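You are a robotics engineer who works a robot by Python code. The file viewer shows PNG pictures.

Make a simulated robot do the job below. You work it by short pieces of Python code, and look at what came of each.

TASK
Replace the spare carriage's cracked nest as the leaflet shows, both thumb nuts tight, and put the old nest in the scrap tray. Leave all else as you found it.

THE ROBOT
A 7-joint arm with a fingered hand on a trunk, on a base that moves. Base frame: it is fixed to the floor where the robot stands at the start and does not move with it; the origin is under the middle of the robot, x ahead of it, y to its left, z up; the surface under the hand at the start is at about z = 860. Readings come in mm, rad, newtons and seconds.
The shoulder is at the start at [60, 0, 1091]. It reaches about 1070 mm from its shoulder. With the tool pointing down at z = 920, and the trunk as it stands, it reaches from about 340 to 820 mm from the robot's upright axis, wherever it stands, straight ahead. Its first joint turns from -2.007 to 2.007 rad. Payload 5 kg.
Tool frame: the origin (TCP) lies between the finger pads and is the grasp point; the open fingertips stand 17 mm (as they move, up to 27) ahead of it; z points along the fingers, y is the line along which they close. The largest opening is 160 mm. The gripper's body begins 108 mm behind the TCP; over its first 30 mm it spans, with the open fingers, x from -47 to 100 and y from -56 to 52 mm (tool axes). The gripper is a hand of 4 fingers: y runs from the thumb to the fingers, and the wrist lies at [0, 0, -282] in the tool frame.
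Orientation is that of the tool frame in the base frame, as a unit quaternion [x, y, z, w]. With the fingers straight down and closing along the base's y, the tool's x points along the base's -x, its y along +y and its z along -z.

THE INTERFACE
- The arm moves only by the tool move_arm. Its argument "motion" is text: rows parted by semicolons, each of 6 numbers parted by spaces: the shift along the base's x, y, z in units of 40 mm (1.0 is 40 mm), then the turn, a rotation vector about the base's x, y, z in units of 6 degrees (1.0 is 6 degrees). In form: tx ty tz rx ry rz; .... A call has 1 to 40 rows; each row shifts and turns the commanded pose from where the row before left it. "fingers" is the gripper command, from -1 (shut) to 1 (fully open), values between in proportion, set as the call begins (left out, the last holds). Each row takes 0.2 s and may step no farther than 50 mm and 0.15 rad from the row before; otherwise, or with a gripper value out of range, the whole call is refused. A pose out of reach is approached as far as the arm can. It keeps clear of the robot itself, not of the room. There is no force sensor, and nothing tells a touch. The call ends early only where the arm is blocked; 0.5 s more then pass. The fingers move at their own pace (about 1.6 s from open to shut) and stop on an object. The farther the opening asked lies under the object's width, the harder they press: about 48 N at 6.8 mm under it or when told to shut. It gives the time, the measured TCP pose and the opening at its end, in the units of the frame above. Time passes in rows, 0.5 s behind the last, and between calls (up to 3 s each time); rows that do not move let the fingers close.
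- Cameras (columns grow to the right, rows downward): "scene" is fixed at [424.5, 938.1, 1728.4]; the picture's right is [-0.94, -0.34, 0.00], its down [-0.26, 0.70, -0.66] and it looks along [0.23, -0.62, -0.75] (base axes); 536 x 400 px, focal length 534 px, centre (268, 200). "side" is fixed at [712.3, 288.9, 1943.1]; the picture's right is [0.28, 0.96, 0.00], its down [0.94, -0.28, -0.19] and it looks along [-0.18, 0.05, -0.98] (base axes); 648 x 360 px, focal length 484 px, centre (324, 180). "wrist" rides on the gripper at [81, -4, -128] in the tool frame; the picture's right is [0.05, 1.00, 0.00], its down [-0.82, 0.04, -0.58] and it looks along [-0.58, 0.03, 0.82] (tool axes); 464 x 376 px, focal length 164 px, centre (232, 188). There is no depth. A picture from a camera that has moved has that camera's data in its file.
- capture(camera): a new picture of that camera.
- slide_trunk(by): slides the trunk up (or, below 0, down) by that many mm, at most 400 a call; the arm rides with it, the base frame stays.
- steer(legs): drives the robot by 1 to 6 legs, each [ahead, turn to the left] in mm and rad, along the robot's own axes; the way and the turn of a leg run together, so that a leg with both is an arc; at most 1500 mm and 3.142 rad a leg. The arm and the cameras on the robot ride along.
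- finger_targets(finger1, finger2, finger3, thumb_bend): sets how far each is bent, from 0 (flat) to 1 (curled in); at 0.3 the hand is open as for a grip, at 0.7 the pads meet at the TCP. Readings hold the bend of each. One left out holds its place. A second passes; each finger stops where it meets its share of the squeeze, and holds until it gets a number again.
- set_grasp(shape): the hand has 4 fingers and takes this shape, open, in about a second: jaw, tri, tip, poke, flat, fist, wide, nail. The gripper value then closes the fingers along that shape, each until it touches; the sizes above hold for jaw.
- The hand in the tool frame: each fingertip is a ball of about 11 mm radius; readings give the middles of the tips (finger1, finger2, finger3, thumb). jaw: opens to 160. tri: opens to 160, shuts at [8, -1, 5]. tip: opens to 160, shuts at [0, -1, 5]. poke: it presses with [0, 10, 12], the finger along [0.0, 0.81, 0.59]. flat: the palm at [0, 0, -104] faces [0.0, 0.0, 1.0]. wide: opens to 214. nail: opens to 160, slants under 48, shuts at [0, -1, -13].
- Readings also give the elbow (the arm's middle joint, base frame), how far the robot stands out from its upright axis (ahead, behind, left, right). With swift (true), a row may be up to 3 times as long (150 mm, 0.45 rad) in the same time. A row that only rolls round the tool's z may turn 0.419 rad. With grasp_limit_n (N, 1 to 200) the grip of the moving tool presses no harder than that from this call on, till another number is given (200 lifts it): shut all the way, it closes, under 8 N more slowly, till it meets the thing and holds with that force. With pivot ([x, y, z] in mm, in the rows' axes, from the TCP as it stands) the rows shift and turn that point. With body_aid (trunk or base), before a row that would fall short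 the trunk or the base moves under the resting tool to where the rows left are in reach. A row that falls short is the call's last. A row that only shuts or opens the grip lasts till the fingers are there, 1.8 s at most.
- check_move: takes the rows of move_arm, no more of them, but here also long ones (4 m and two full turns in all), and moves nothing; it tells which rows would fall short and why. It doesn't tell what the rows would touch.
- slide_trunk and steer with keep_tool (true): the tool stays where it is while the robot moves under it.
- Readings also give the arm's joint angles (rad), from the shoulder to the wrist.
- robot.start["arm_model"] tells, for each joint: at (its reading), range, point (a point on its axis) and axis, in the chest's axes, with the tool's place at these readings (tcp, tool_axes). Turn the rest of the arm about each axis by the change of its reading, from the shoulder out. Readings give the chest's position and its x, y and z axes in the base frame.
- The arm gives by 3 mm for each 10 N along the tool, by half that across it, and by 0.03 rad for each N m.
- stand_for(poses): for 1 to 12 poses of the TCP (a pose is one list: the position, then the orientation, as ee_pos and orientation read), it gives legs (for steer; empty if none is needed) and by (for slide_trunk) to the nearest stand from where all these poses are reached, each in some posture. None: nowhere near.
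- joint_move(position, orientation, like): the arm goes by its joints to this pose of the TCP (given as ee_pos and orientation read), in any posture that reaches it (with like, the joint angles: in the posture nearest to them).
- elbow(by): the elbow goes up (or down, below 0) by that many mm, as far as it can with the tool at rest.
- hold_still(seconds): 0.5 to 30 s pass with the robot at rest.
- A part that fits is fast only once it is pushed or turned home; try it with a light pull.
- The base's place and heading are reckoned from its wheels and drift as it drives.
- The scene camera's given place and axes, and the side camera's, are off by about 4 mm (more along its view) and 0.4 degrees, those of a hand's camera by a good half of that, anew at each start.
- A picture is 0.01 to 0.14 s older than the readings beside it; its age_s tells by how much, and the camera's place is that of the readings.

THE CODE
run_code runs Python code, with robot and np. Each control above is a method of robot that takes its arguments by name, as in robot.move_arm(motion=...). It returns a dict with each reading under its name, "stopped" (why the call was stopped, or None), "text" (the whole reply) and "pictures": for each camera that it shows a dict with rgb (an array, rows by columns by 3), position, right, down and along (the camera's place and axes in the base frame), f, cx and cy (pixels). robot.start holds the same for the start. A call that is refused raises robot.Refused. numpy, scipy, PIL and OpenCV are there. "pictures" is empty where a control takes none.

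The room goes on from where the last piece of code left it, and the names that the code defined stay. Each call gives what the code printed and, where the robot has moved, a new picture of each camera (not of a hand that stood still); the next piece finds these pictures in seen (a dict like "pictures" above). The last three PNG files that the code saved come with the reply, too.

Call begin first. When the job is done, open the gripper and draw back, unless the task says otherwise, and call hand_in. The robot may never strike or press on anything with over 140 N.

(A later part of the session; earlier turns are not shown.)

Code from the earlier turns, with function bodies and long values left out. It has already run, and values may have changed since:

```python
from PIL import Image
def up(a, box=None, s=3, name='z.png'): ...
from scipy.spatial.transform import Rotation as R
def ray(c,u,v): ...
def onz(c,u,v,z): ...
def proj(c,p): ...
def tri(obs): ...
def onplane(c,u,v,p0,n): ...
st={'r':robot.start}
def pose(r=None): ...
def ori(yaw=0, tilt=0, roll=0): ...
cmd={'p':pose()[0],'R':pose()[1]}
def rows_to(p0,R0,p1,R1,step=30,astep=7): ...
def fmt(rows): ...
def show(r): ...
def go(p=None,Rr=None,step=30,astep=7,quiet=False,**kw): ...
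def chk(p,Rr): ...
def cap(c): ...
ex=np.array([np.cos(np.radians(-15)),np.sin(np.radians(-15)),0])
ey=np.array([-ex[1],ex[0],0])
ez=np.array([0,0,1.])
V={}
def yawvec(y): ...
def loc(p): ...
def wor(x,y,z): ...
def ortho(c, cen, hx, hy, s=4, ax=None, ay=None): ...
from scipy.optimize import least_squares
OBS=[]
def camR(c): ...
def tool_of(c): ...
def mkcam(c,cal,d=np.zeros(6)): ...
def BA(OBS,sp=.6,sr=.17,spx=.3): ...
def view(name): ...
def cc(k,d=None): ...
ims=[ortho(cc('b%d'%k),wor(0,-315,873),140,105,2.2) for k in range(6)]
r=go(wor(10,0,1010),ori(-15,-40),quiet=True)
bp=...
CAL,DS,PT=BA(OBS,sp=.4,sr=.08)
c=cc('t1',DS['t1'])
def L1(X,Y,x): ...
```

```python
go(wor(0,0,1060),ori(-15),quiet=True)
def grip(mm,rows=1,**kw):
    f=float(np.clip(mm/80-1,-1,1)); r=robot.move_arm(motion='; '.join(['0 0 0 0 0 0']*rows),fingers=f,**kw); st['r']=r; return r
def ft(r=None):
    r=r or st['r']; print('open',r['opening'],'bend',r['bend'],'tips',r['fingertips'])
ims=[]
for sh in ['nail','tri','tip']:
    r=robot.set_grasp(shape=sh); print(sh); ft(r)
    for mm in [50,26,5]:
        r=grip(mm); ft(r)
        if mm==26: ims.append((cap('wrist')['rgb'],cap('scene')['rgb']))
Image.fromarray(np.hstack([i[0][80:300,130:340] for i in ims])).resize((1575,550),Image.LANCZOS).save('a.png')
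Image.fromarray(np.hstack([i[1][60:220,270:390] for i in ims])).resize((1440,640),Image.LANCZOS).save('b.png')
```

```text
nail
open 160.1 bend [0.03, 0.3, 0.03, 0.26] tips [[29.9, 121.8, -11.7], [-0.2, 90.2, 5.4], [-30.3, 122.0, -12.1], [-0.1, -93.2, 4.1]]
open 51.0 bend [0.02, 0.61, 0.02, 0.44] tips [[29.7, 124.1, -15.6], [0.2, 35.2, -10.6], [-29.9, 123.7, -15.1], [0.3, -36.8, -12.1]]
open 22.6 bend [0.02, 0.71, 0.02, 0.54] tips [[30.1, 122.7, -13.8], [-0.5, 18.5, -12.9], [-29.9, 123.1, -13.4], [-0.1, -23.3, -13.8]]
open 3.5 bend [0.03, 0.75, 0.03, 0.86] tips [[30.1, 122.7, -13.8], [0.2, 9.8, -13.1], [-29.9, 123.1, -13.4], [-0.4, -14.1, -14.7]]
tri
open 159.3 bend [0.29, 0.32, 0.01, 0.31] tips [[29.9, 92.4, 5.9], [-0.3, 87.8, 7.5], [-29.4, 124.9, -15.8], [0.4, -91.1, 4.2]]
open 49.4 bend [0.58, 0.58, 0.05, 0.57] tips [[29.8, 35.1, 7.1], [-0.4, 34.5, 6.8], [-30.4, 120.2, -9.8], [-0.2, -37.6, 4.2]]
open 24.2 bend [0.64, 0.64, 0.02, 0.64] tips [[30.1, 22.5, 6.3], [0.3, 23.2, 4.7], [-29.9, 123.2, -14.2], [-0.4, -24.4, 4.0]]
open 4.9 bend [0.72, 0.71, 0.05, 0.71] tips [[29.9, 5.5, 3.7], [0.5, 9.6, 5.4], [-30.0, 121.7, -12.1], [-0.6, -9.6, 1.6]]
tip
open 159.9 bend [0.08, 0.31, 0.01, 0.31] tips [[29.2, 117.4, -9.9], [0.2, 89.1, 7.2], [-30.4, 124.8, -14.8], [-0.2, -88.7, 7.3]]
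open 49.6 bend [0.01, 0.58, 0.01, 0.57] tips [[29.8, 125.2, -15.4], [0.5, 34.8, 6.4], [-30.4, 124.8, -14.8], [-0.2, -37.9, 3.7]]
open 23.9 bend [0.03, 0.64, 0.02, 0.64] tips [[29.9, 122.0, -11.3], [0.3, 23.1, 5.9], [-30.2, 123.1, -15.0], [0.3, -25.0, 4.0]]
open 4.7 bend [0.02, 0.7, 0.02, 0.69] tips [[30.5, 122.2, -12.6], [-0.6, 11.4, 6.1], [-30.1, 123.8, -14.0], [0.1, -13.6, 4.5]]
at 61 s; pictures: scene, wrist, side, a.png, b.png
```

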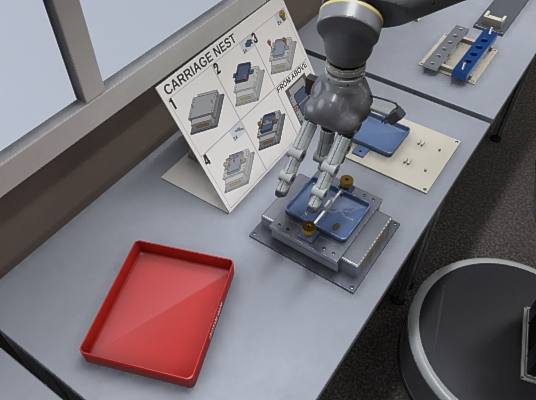

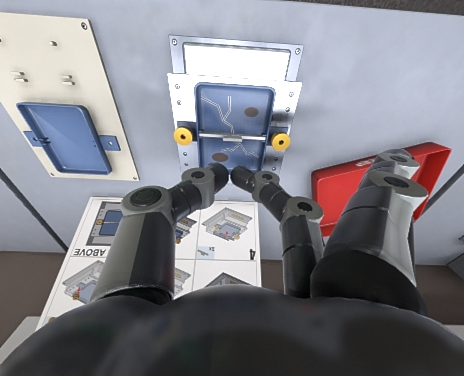

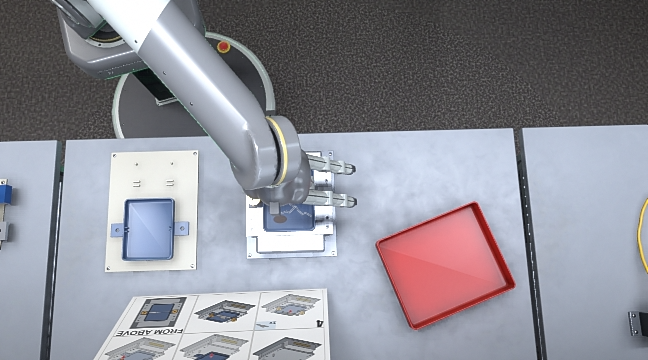

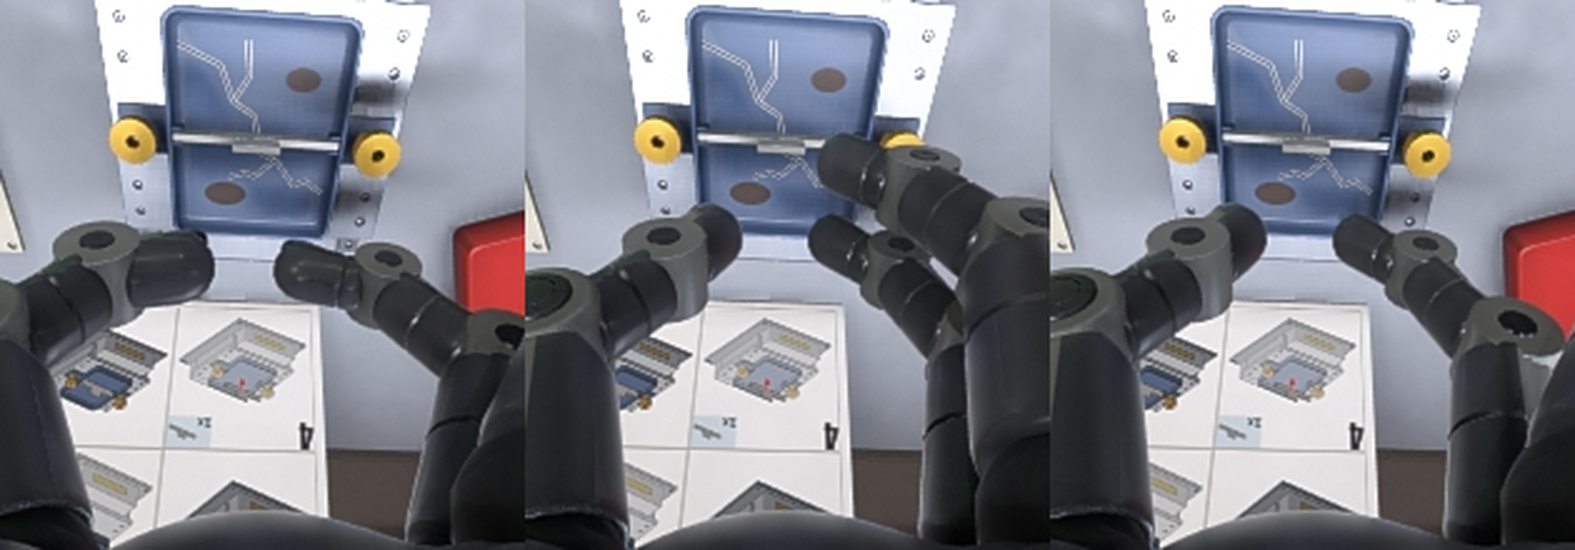

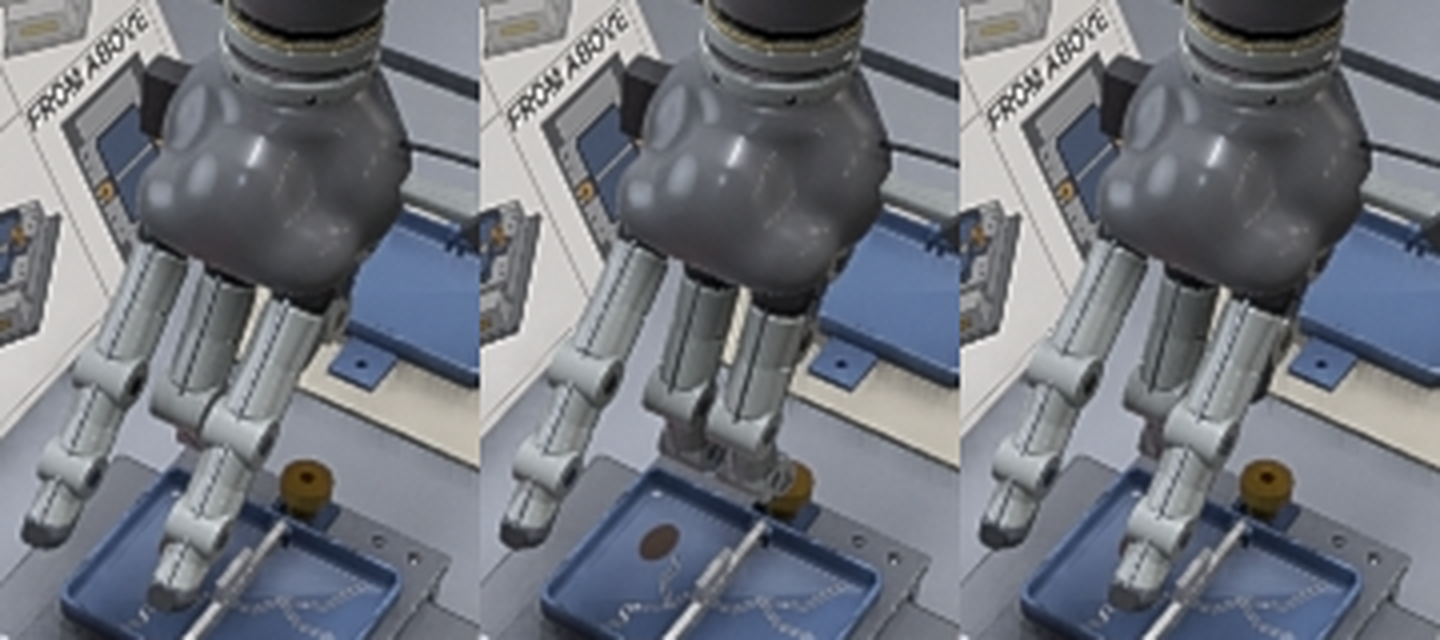

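```python
from PIL import ImageDraw
def cd(k): return cc(k,DS.get(k))
def gridded(c,cen,hx,hy,s,tick=5,lab=''):
    l=loc(cen); im=Image.fromarray(ortho(c,cen,hx,hy,s)); d=ImageDraw.Draw(im)
    for x in np.arange(np.ceil((l[0]-hx)/tick)*tick,l[0]+hx,tick):
        Y=(l[0]+hx-x)*s; d.line([(0,Y),(8,Y)],fill=(255,0,0)); d.line([(im.width-8,Y),(im.width,Y)],fill=(255,0,0))
        if x%(2*tick)==0: d.text((10,Y-5),'%d'%x,fill=(255,0,0))
    for y in np.arange(np.ceil((l[1]-hy)/tick)*tick,l[1]+hy,tick):
        X=(l[1]+hy-y)*s; d.line([(X,0),(X,8)],fill=(255,0,0)); d.line([(X,im.height-8),(X,im.height)],fill=(255,0,0))
        if y%(2*tick)==0: d.text((X-8,10),'%d'%y,fill=(255,0,0))
    d.text((im.width-60,im.height-24),lab,fill=(0,255,0))
    return np.array(im)
ims=[gridded(cd(k),wor(0,1.8,939),85,14,6,lab=k) for k in ['t0','t1','c1','c2','k0','k6','k7','k3']]
Image.fromarray(np.hstack(ims)).save('a.png')
ims=[gridded(cd('t0'),wor(-2,55,938.5),16,34,10,lab='t0'),gridded(cd('t0'),wor(-2,-52,938.5),16,34,10,lab='t0'),gridded(cd('k3'),wor(-2,55,938.5),16,34,10,lab='k3'),gridded(cd('k3'),wor(-2,-52,938.5),16,34,10,lab='k3'),gridded(cd('b4'),wor(-56,-270,871),16,34,10,lab='b4'),gridded(cd('b4'),wor(-56,-345,871),16,34,10,lab='b4'),gridded(cd('b2'),wor(-56,-270,871),16,34,10,lab='b2'),gridded(cd('b2'),wor(-56,-345,871),16,34,10,lab='b2')]
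Image.fromarray(np.vstack([np.hstack(ims[i:i+2]) for i in (0,2,4,6)])).save('b.png')
```

```text
at 61 s; pictures: a.png, b.png
```

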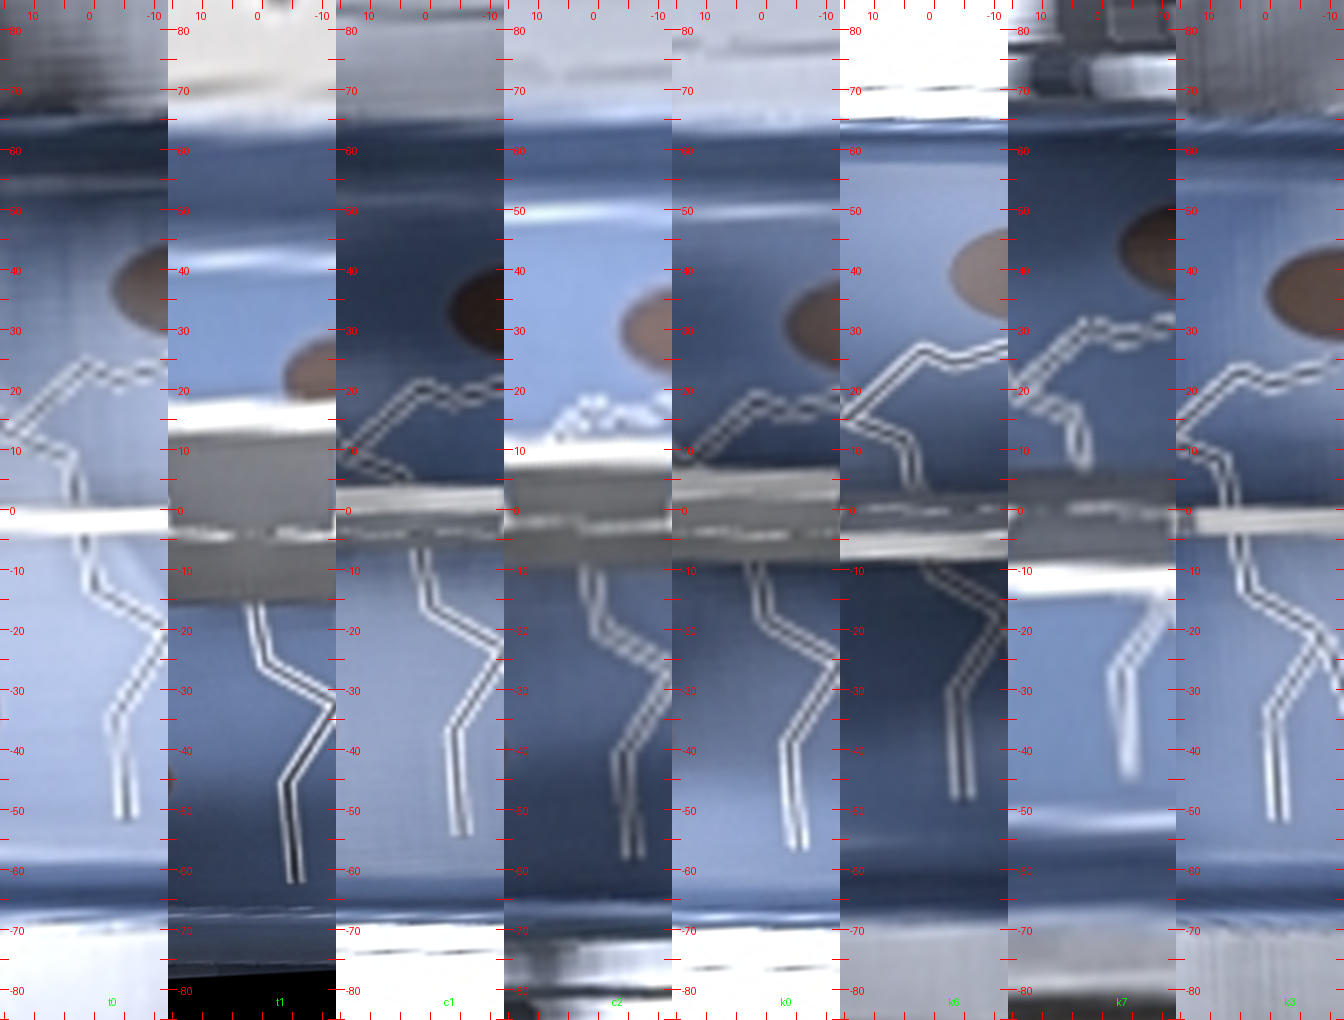

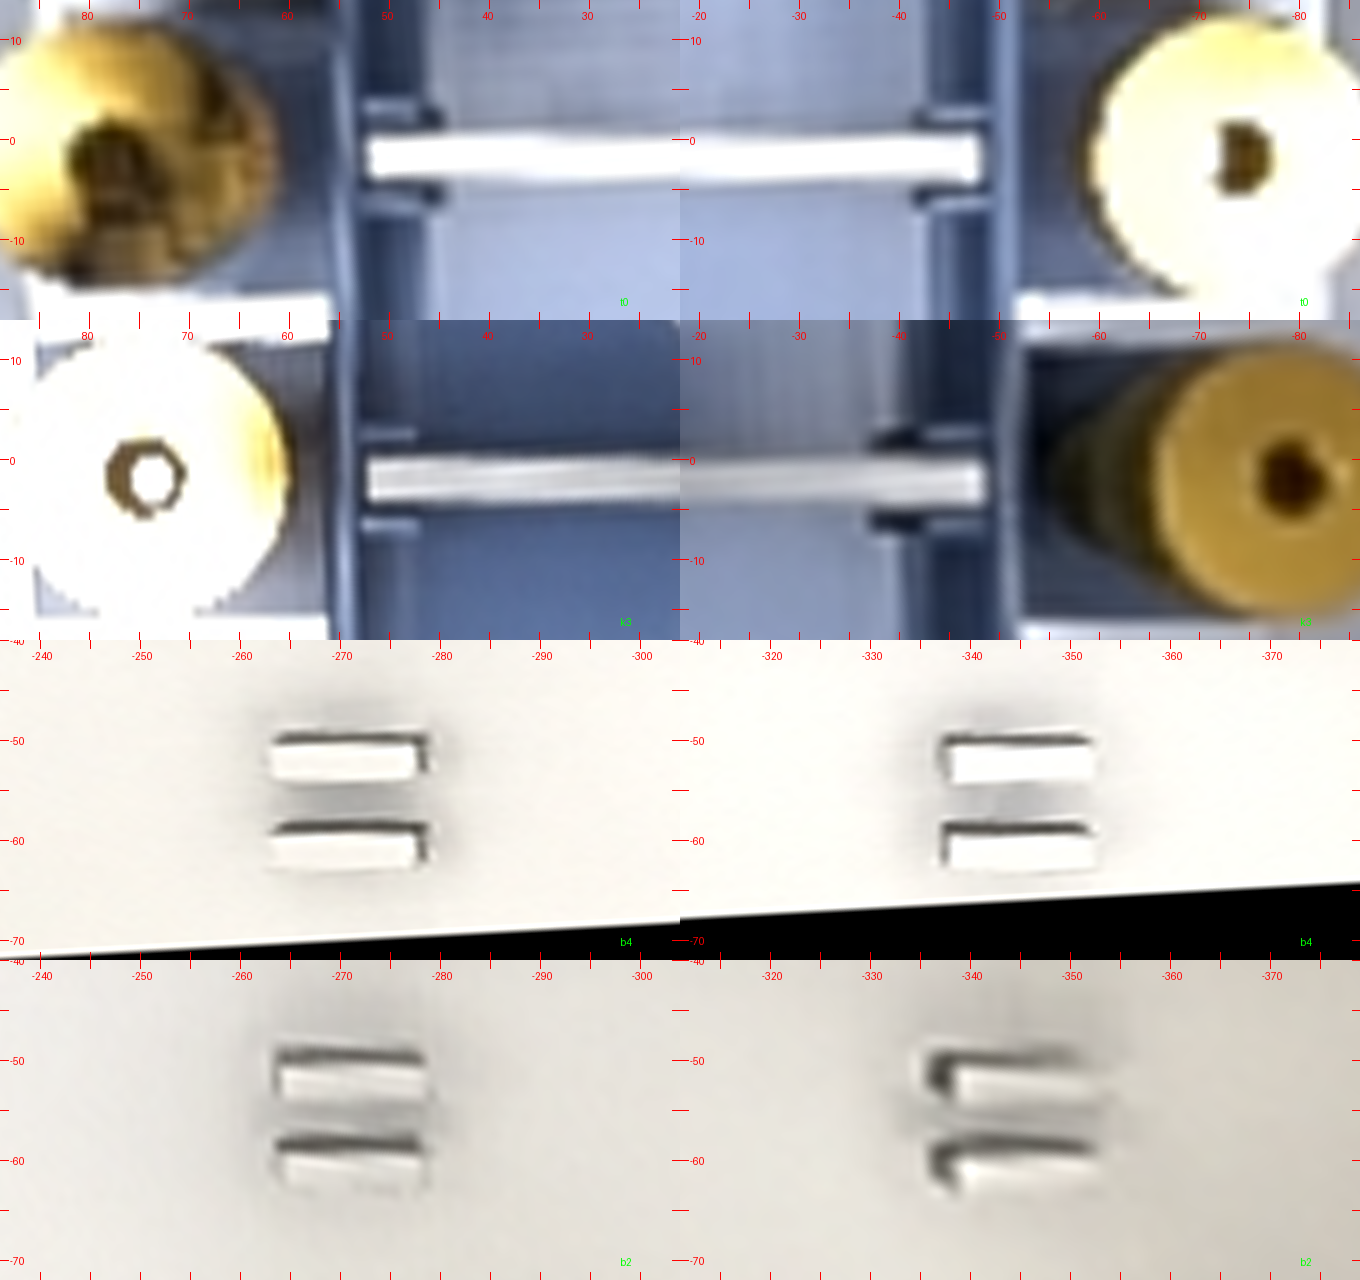

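```python
from scipy import ndimage as ndi
def ringfit(c,p,r0,search=2.5,s=6,rs=None,col=None):
    h=r0+search+2.5
    im=ortho(c,p,h,h,s).astype(np.float32); g=im.mean(2) if col is None else im@np.array(col,np.float32)
    g=ndi.gaussian_filter(g,1.0); gy,gx=np.gradient(g); n=g.shape[0]
    th=np.linspace(0,2*np.pi,48,endpoint=False); cs,sn=np.cos(th),np.sin(th)
    def score(cx,cy,r,sg):
        X=cx[...,None]+r*s*cs;Y=cy[...,None]+r*s*sn
        d=ndi.map_coordinates(gx,[Y,X],order=1)*cs+ndi.map_coordinates(gy,[Y,X],order=1)*sn
        d=np.sign(d)*np.sqrt(np.abs(d))
        return (sg*d).mean(-1) if sg else np.abs(d).mean(-1)
    m=h*s-.5; o=np.arange(-search*s,search*s+.1,1.); CX,CY=np.meshgrid(m+o,m+o)
    rs=rs or [(r0,0)]
    sc=sum(score(CX,CY,r,sg) for r,sg in rs); i,j=np.unravel_index(sc.argmax(),sc.shape)
    o=np.arange(-1,1.01,.2); CX2,CY2=np.meshgrid(CX[i,j]+o,CY[i,j]+o); sc2=sum(score(CX2,CY2,r,sg) for r,sg in rs); i,j=np.unravel_index(sc2.argmax(),sc2.shape)
    q=np.array(p)-ey*(CX2[i,j]-m)/s-ex*(CY2[i,j]-m)/s
    return q,sc2.max()
SCR=['sL0','sL1','sL2','sL3','sR0','sR1','sR2','sR3','bFL','bFR','bNL','bNR']
rows=[]
for k in ['c1','k0','k3','k7','t0','t1','b2','b5']:
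    rows.append(np.hstack([ortho(cd(k),PT[f],7,7,8) for f in SCR]))
Image.fromarray(np.vstack(rows)).save('a.png')
```

```text
at 61 s; pictures: a.png
```

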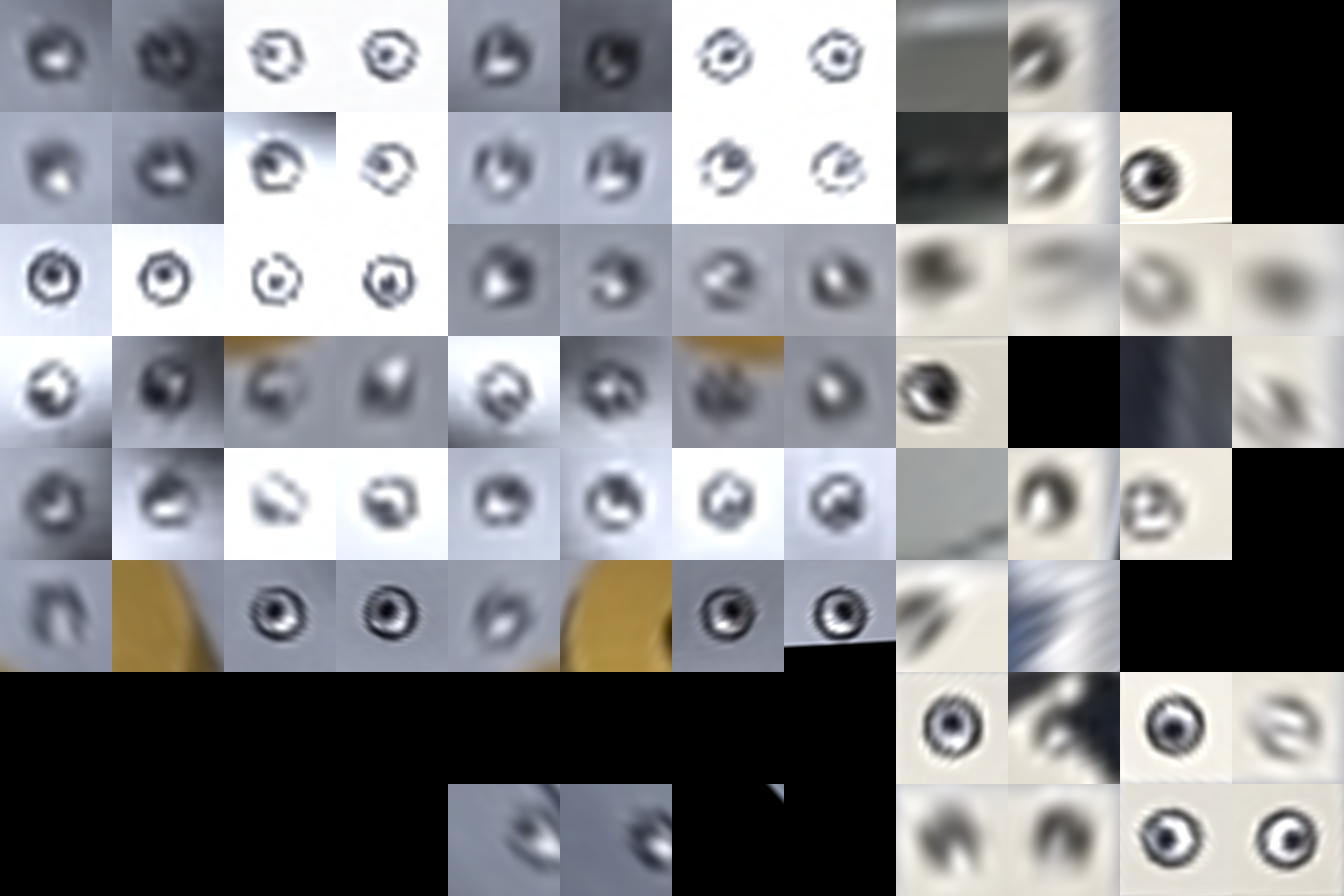

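```python
def proj(c,p):
    q=np.array(p,float)-c['position']; w=q@c['along']; x=(q@c['right'])/w; y=(q@c['down'])/w
    r2=np.minimum(x*x+y*y,5); k=1+c.get('k1',0)*r2+c.get('k2',0)*r2*r2
    return np.stack([c['cx']+c['f']*x*k,c['cy']+c['f']*y*k],-1)
def ray(c,u,v):
    xd=(u-c['cx'])/c['f']; yd=(v-c['cy'])/c['f']; x,y=xd,yd
    for _ in range(12):
        r2=x*x+y*y;k=1+c.get('k1',0)*r2+c.get('k2',0)*r2*r2; x,y=xd/k,yd/k
    d=c['along']+c['right']*x+c['down']*y; return np.array(c['position'],float),d/np.linalg.norm(d)
_mk=mkcam
def mkcam(c,cal,d=np.zeros(6)):
    o=_mk(c,cal,d)
    if len(cal)>7: o['k1']=cal[7]/100;o['k2']=cal[8]/100
    return o
def detect(c,feats,search=2.5,thr=1.6,maxd=330):
    out=[]
    for f in feats:
        p=PT[f]; q=p-c['position']; w=q@c['along']
        if w<20 or np.linalg.norm(q)>maxd: continue
        u,v=proj(c,p)
        if not(8<u<456 and 8<v<280): continue
        r0=3.5 if f[0]=='s' else 3.9
        q,sc=ringfit(c,p,r0,search,rs=[(r0,1)])
        bg=ortho(c,q,6,6,2).astype(float); edge=np.r_[bg[0],bg[-1],bg[:,0],bg[:,-1]]
        if sc>thr and edge.mean(1).min()>60 and (edge[:,0]-edge[:,2]).max()<35 and (edge[:,2]-edge[:,0]).max()<50: out.append((f,*proj(c,q),q-p,sc))
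    return out
def BA(OBS,sp=.5,sr=.1,spx=.2,cal0=None):
    vs=sorted({o[0] for o in OBS}); fs=sorted({o[1] for o in OBS})
    X0=[PT[f] if f in PT else tri([(cd(o[0]),o[2],o[3]) for o in OBS if o[1]==f])[0] for f in fs]
    ob={v:([fs.index(o[1]) for o in OBS if o[0]==v],np.array([o[2:4] for o in OBS if o[0]==v])) for v in vs}
    n0=9+6*len(vs)
    def res(x):
        cal=x[:9];ds=x[9:n0].reshape(-1,6);X=x[n0:].reshape(-1,3)
        out=[cal/np.array([2,2,2,.3,.3,.3,2,5,.5]),(ds/np.array([sp]*3+[sr]*3)).ravel()]
        for v,d in zip(vs,ds): out.append(((proj(mkcam(V[v],cal,d),X[ob[v][0]])-ob[v][1])/spx).ravel())
        return np.concatenate(out)
    s=least_squares(res,np.r_[np.r_[CAL,0,0][:9],np.ravel([DS.get(v,np.zeros(6)) for v in vs]),np.ravel(X0)],loss='soft_l1',f_scale=2,max_nfev=40)
    x=s.x; e=np.abs(s.fun[n0:])*spx; print('px med',np.median(e),'rms',np.sqrt(np.mean(e**2)),'max',e.max())
    sd=np.sqrt(np.diag(np.linalg.inv(s.jac.T@s.jac))); print('cal',x[:9],'sd',sd[:9],'pt sd',sd[-3:])
    return x[:9],dict(zip(vs,x[9:n0].reshape(-1,6))),dict(zip(fs,x[n0:].reshape(-1,3)))
OBS0=list(OBS)
for it,se in enumerate([4.5,2]):
    AO=[]
    for k in V:
        for f,u,v,dq,sc in detect(cd(k),SCR,se): AO.append((k,f,u,v))
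    OBS=AO+[o for o in OBS0 if o[1] not in SCR]
    print(len(AO)); CAL,DS,PT=BA(OBS)
for k,v in DS.items(): print(k,v)
for k,v in PT.items(): print(k,v,loc(v))
```

```text
108
px med 0.07194921653886865 rms 0.12818422103860241 max 0.7118403743440069
cal [-0.44  1.77  0.76 -0.11 -0.01 -0.11 -0.17  0.17 -0.17] sd [0.53 0.26 0.91 0.06 0.06 0.06 0.45 0.34 0.16] pt sd [0.23 0.22 0.76]
110
px med 0.07746466869051005 rms 0.1308450774778808 max 0.7842348678128985
cal [-0.43  1.71  0.65 -0.11  0.01 -0.12 -0.24  0.1  -0.12] sd [0.52 0.25 0.91 0.06 0.06 0.06 0.45 0.33 0.15] pt sd [0.23 0.22 0.75]
b0 [-0.57  0.15 -0.34  0.09  0.01 -0.05]
b1 [-0.03 -0.16  0.29  0.03 -0.01 -0.02]
b2 [ 1.13  0.7   0.43  0.08 -0.03  0.03]
b3 [-0.35 -0.08  0.67 -0.04  0.02  0.1 ]
b4 [ 0.38 -0.2   0.2  -0.06  0.02 -0.07]
b5 [-0.31  0.03 -0.47  0.06 -0.    0.03]
c1 [ 0.82  0.28  0.58 -0.01 -0.    0.07]
c2 [-0.78  0.35 -1.03  0.06  0.07 -0.03]
k0 [-0.52 -0.24 -0.83 -0.01 -0.07  0.04]
k1 [-0.59 -0.4  -0.24  0.04  0.01 -0.04]
k2 [ 0.38 -0.34  0.07 -0.02 -0.01 -0.06]
k3 [ 0.19 -0.69 -0.54 -0.11  0.    0.01]
k4 [-0.25  0.96  0.07  0.1   0.02 -0.03]
k5 [ 0.81 -0.13 -0.14 -0.01 -0.03  0.02]
k6 [-0.84  0.57  0.2   0.04  0.08 -0.07]
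k7 [ 0.04  0.1  -0.32 -0.07 -0.05  0.1 ]
t0 [ 0.45 -1.27  0.55 -0.    0.   -0.01]
t1 [ 0.28  0.21  0.59  0.01 -0.02  0.02]
bFL [616.19  16.4  866.65] [ 129.05 -216.58  866.65]
bFR [ 568.6  -160.18  866.22] [ 128.77 -399.47  866.22]
bNL [372.36  82.13 865.7 ] [-123.49 -216.2   865.7 ]
bNR [324.94 -94.59 866.03] [-123.55 -399.17  866.03]
eLF [548.48  24.86 870.79] [  61.45 -225.94  870.79]
eLN [519.9   32.6  870.46] [  31.84 -225.86  870.46]
eRF [ 504.19 -140.13  870.62] [  61.37 -396.77  870.62]
eRN [ 475.78 -132.15  870.41] [  31.86 -396.41  870.41]
hL [530.65  15.57 870.25] [  46.63 -239.52  870.25]
hR [ 493.4  -122.68  870.77] [  46.44 -382.7   870.77]
nutL [564.93 330.73 951.15] [ -1.83  73.77 951.15]
nutR [527.77 191.68 951.22] [ -1.73 -70.16 951.22]
sL0 [625.   323.12 921.34] [ 58.16  81.97 921.34]
sL1 [605.62 328.32 921.4 ] [ 38.1   81.98 921.4 ]
sL2 [528.45 348.91 921.62] [-41.77  81.89 921.62]
sL3 [509.09 354.13 921.75] [-61.81  81.92 921.75]
sR0 [583.37 168.62 921.39] [ 57.94 -78.05 921.39]
sR1 [564.18 173.69 921.28] [ 38.09 -78.12 921.28]
sR2 [486.99 194.44 921.38] [-41.84 -78.04 921.38]
sR3 [467.7  199.53 921.13] [-61.78 -78.13 921.13]
stF [580.75 232.17 926.14] [ 38.96 -17.34 926.14]
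stN [519.89 295.19 925.84] [-36.14  27.78 925.84]
at 61 s; pictures: none, as the robot has not moved
```

```python
MT_new=np.array([80.9,-3.95,-128.0]); CAL[:3]+=0  # camera offset is relative to the reported camera, so MT can change freely
MT=MT_new
def localize(k,feats=None,verbose=False):
    feats=feats or SCR; d=np.zeros(6); n=0
    for se in (2.5,1.2):
        det=detect(cc(k,d),feats,se,maxd=300)
        if not det: break
        X=np.array([PT[o[0]] for o in det]);uv=np.array([o[1:3] for o in det]); n=len(det)
        s=least_squares(lambda d:np.r_[d/np.array([.6]*3+[.07]*3),((proj(cc(k,d),X)-uv)/.15).ravel()],d,loss='soft_l1',f_scale=1.5); d=s.x
    DS[k]=d
    if verbose and n: print('  loc n',n,'d',d,'res',np.abs(s.fun[6:]).max()*.15)
    return cc(k,d),n
nv=[0]
def look(name=None,pr=True):
    if name is None: nv[0]+=1; name='v%d'%nv[0]
    r=robot.capture(camera='wrist'); c=dict(r['pictures']['wrist']); c['cp'],c['cR']=cmd['p'].copy(),cmd['R']; V[name]=c
    c2,n=localize(name); c2['name']=name
    if pr: print(name,'n',n,'tcp loc',loc(c2['tp']),'-cmd',c2['tp']-cmd['p'],'rot',np.degrees((c2['tR']*cmd['R'].inv()).as_rotvec()),'d',DS[name][:3])
    return c2
PIN=np.array([0,-1,5.])
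def tcp_for(pt,Rr,off=PIN): return np.array(pt)-Rr.apply(off)
def fine(pt,Rr,off=PIN,tol=.35,it=4,pr=True,rot=True):
    # drive until the tool point 'off' is at pt (as seen by the camera)
    for i in range(it+1):
        c=look(pr=False); e=np.array(pt)-(c['tp']+c['tR'].apply(off)); er=(Rr*c['tR'].inv()).as_rotvec()
        if pr: print(' ',c['name'],'err(ex,ey,z)',np.array([e@ex,e@ey,e[2]]),'rot',np.degrees(er))
        if (np.abs(e).max()<tol and (not rot or np.degrees(np.abs(er).max())<.25)) or i==it: return c
        Rn=R.from_rotvec(er*.8)*cmd['R'] if rot else cmd['R']
        go(cmd['p']+e*.9+cmd['R'].apply(off)-Rn.apply(off),Rn,quiet=True)
c=cd('t1')
print('tab top',L1(549,522,-3.8),L1(680,528,-3.8),'bar top',L1(383,455,-3.8),L1(850,482,-3.8),'bar bottom',L1(600,424,-3.8))
print('nut head low',L1(283,416,-15),'top front',L1(276,463,-15),'collar bottom',L1(290,383,-9))
CX,CY=-1.85,1.92
R105=ori(-105)
grip(22)
go(tcp_for(wor(CX,CY,1000),R105),R105)
go(tcp_for(wor(CX,CY,970),R105),R105)
c=fine(wor(CX,CY,970),R105)
ft()
up(c['rgb'],(130,40,340,250),5,'a.png')
```

```text
tab top [ -3.8  -12.11 952.11] [ -3.8   15.46 951.75] bar top [ -3.8  -48.28 937.79] [ -3.8   52.37 937.65] bar bottom [ -3.8   -2.33 926.33]
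nut head low [-15.   -64.97 940.06] top front [-15.   -64.71 951.17] collar bottom [ -9.   -67.79 925.77]
t 64.8 pos [ 544.9  260.7 1005.1] err [-2.38 -0.37  0.1 ] rot err [ 0.02  0.16 -0.21] open 21.7 stopped None
t 65.5 pos [545.7 260.9 975.2] err [-1.58 -0.17  0.2 ] rot err [-0.21  0.27  0.05] open 21.7 stopped None
  v1 err(ex,ey,z) [ 1.3   0.38 -0.91] rot [ 0.13 -0.27 -0.12]
  v2 err(ex,ey,z) [ 1.11  0.48 -1.08] rot [ 0.03  0.27 -0.1 ]
  v3 err(ex,ey,z) [-0.4   0.03  0.48] rot [ 0.05  0.3  -0.09]
  v4 err(ex,ey,z) [ 0.23  0.02 -0.52] rot [-0.23 -0.26 -0.12]
  v5 err(ex,ey,z) [-0.28 -0.42  0.99] rot [ 0.19 -0.27  0.41]
open 21.7 bend [0.02, 0.64, 0.02, 0.65] tips [[29.3, 122.8, -13.5], [0.1, 22.2, 6.3], [-30.8, 124.1, -13.5], [0.2, -23.2, 4.0]]
at 68 s; pictures: scene, wrist, side, a.png
```

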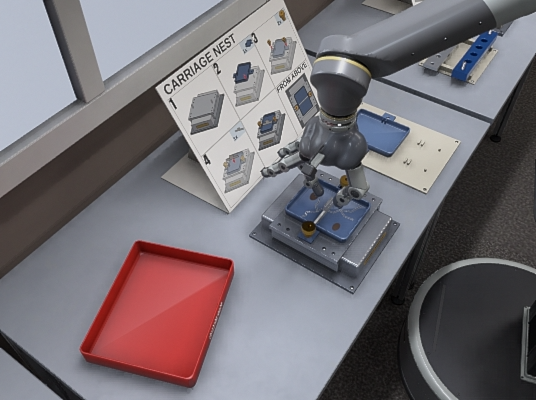

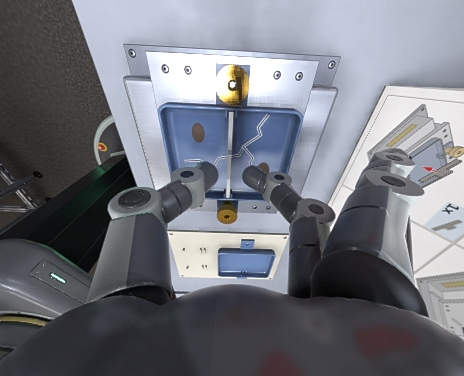

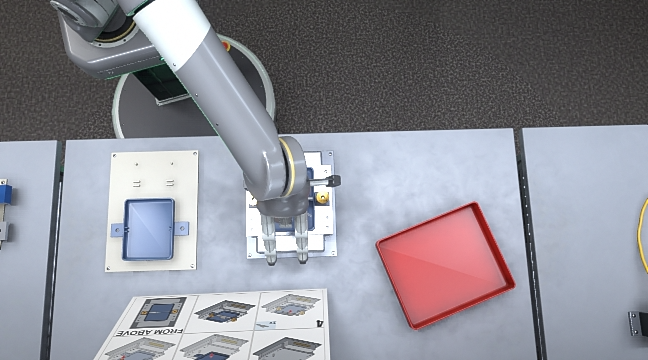

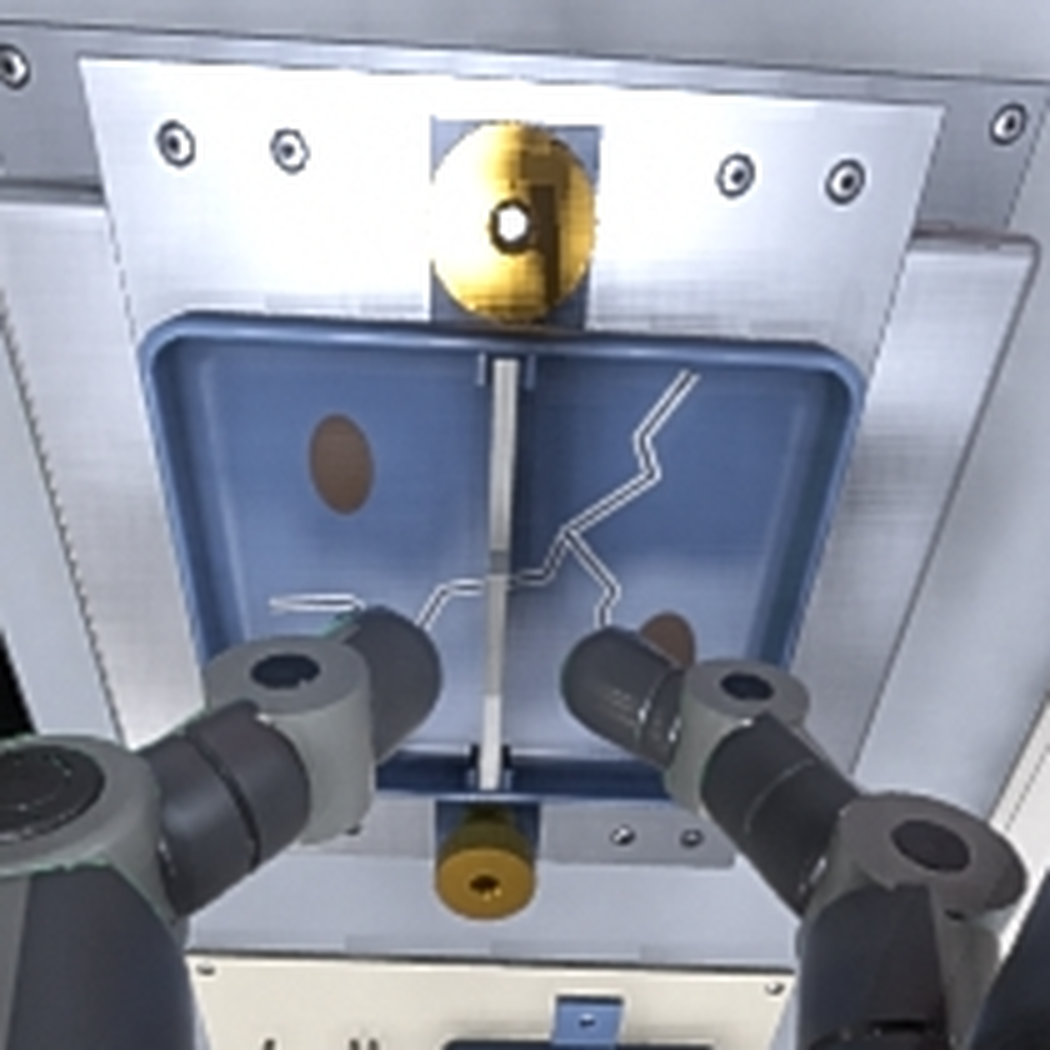

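```python
def fine(pt,Rr,off=PIN,tol=.4,it=4,pr=True,rot=True,gain=.6,ztol=None):
    ztol=ztol or tol*1.5
    for i in range(it+1):
        c=look(pr=False); e=np.array(pt)-(c['tp']+c['tR'].apply(off)); er=(Rr*c['tR'].inv()).as_rotvec()
        if pr: print(' ',c['name'],'err(ex,ey,z)',np.array([e@ex,e@ey,e[2]]),'rot',np.degrees(er))
        big=np.degrees(np.abs(er))>.35
        if (np.linalg.norm(e[:2])<tol and abs(e[2])<ztol and not(rot and big.any())) or i==it: return c
        Rn=R.from_rotvec(er*.5*big)*cmd['R'] if rot else cmd['R']
        go(cmd['p']+e*gain+cmd['R'].apply(off)-Rn.apply(off),Rn,quiet=True)
def rel(dx=0,dy=0,dz=0,step=10,**kw): return go(cmd['p']+ex*dx+ey*dy+ez*dz,None,step=step,quiet=True,**kw)
rel(dz=-24)
c=fine(wor(CX,CY,945.5),R105)
up(c['rgb'],(170,100,300,220),7,'a.png')
r=grip(0,grasp_limit_n=20); ft(); r=robot.hold_still(seconds=.5); ft(r)
c=look(); up(c['rgb'],(130,20,340,230),5,'b.png')
```

```text
v6 err(ex,ey,z) [-0.99 -0.4   0.79] rot [ 0.27 -0.2   0.34]
  v7 err(ex,ey,z) [-0.08  0.33  0.05] rot [ 0.15 -0.18  0.37]
  v8 err(ex,ey,z) [ 0.56 -1.03 -0.82] rot [ 0.19 -0.2  -0.12]
  v9 err(ex,ey,z) [-0.46 -0.13 -0.61] rot [ 0.28 -0.17 -0.14]
  v10 err(ex,ey,z) [-0.51 -0.05 -0.55] rot [ 0.27 -0.18 -0.14]
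open 0.0 bend [0.16, 0.71, 0.12, 0.7] tips [[30.3, 105.2, 0.9], [0.2, 8.9, 6.1], [-29.6, 112.5, -4.5], [0.5, -10.6, 2.8]]
open 0.0 bend [0.18, 0.71, 0.22, 0.7] tips [[29.5, 102.9, 1.5], [0.2, 8.9, 6.1], [-29.6, 99.7, 1.4], [0.5, -10.6, 2.8]]
v11 n 5 tcp loc [ -1.01   1.59 950.12] -cmd [-1.65  0.01  1.31] rot [-0.25  0.12  0.24] d [-0.05 -0.48 -0.37]
at 73 s; pictures: scene, wrist, side, a.png, b.png
```

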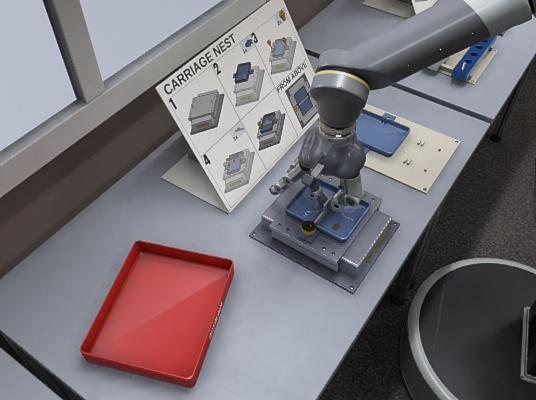

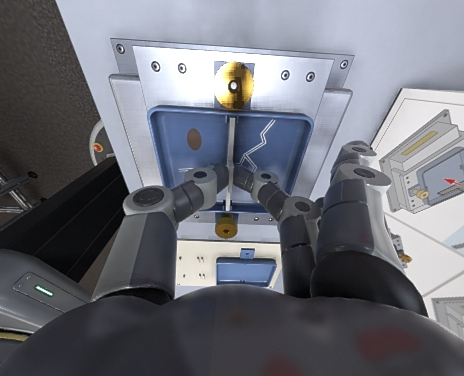

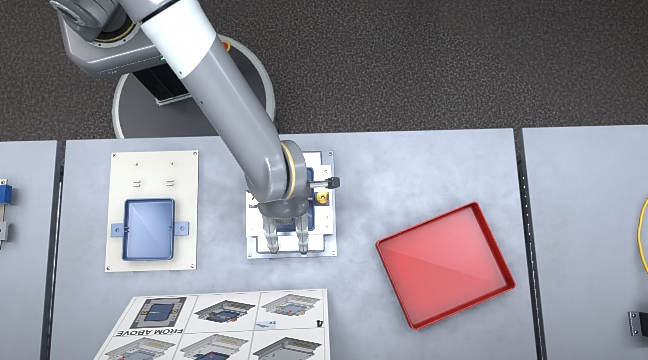

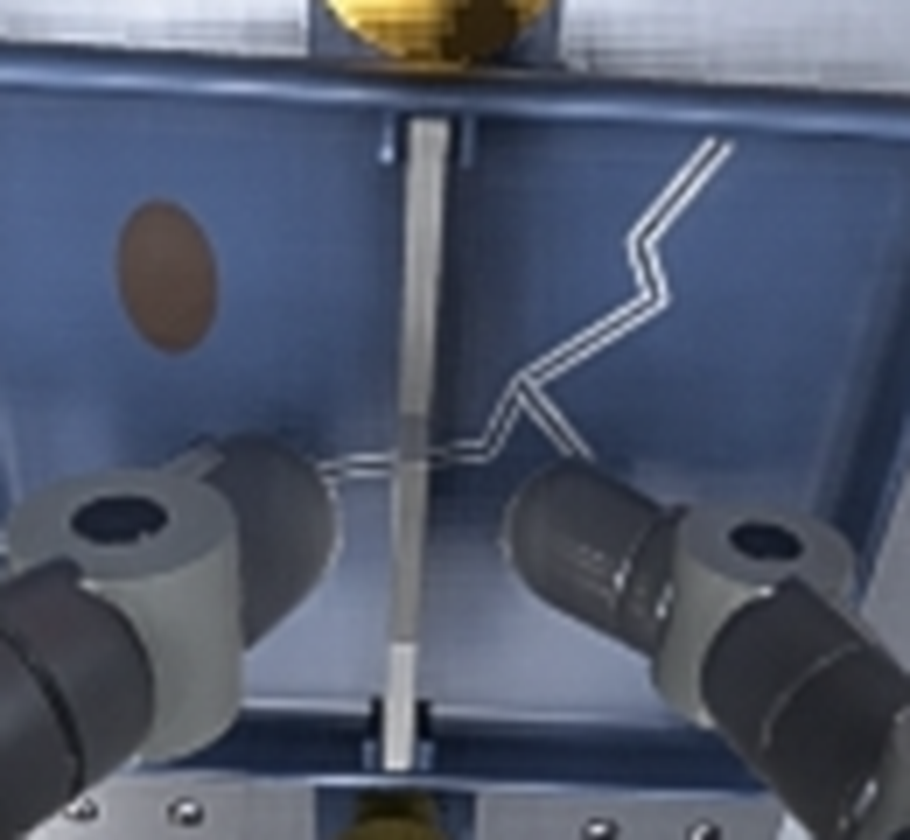

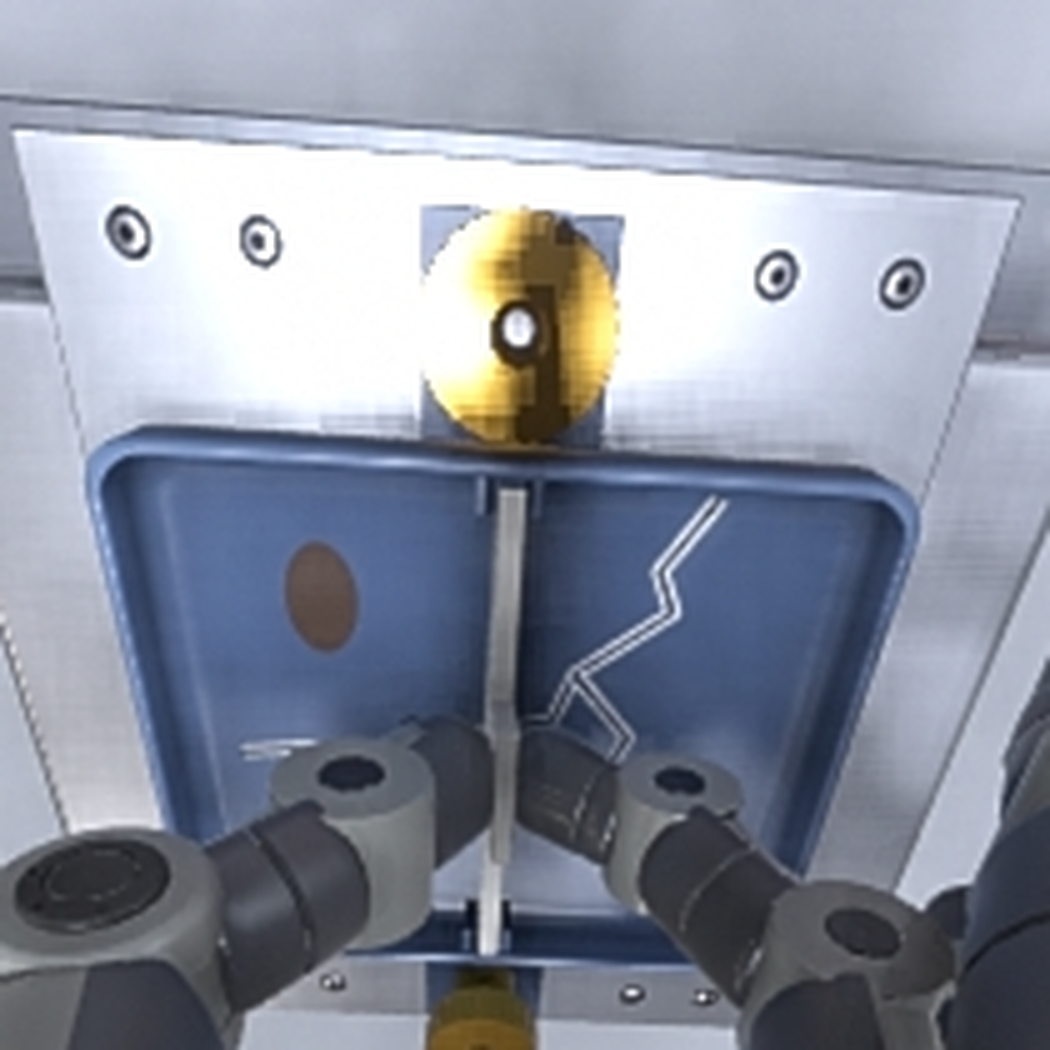

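```python
gD=c; 
rel(dz=16,step=4); c=look(); ft(); up(c['rgb'],(130,20,340,230),5,'a.png')
rel(dz=30,step=10); c=look(); ft(); up(c['rgb'],(130,20,340,230),5,'b.png')
s=cap('scene'); up(s['rgb'],(260,130,400,260),7,'c.png')
```

```text
v12 n 5 tcp loc [ -1.49   0.83 967.12] -cmd [-2.31 -0.6   2.31] rot [-0.16  0.13  0.23] d [ 0.03 -0.03  0.37]
open 0.0 bend [0.19, 0.71, 0.23, 0.7] tips [[30.5, 101.9, 1.7], [0.2, 8.9, 6.1], [-30.6, 99.9, 3.2], [0.2, -12.1, 3.5]]
v13 n 4 tcp loc [ -0.98   1.62 997.1 ] -cmd [-1.62  0.04  2.29] rot [-0.13  0.14  0.24] d [-0.02  0.55  0.24]
open 0.0 bend [0.19, 0.71, 0.23, 0.7] tips [[30.5, 101.9, 1.7], [0.2, 8.9, 6.1], [-30.6, 99.9, 3.2], [0.2, -12.1, 3.5]]
at 75 s; pictures: scene, wrist, side, a.png, b.png, c.png
```

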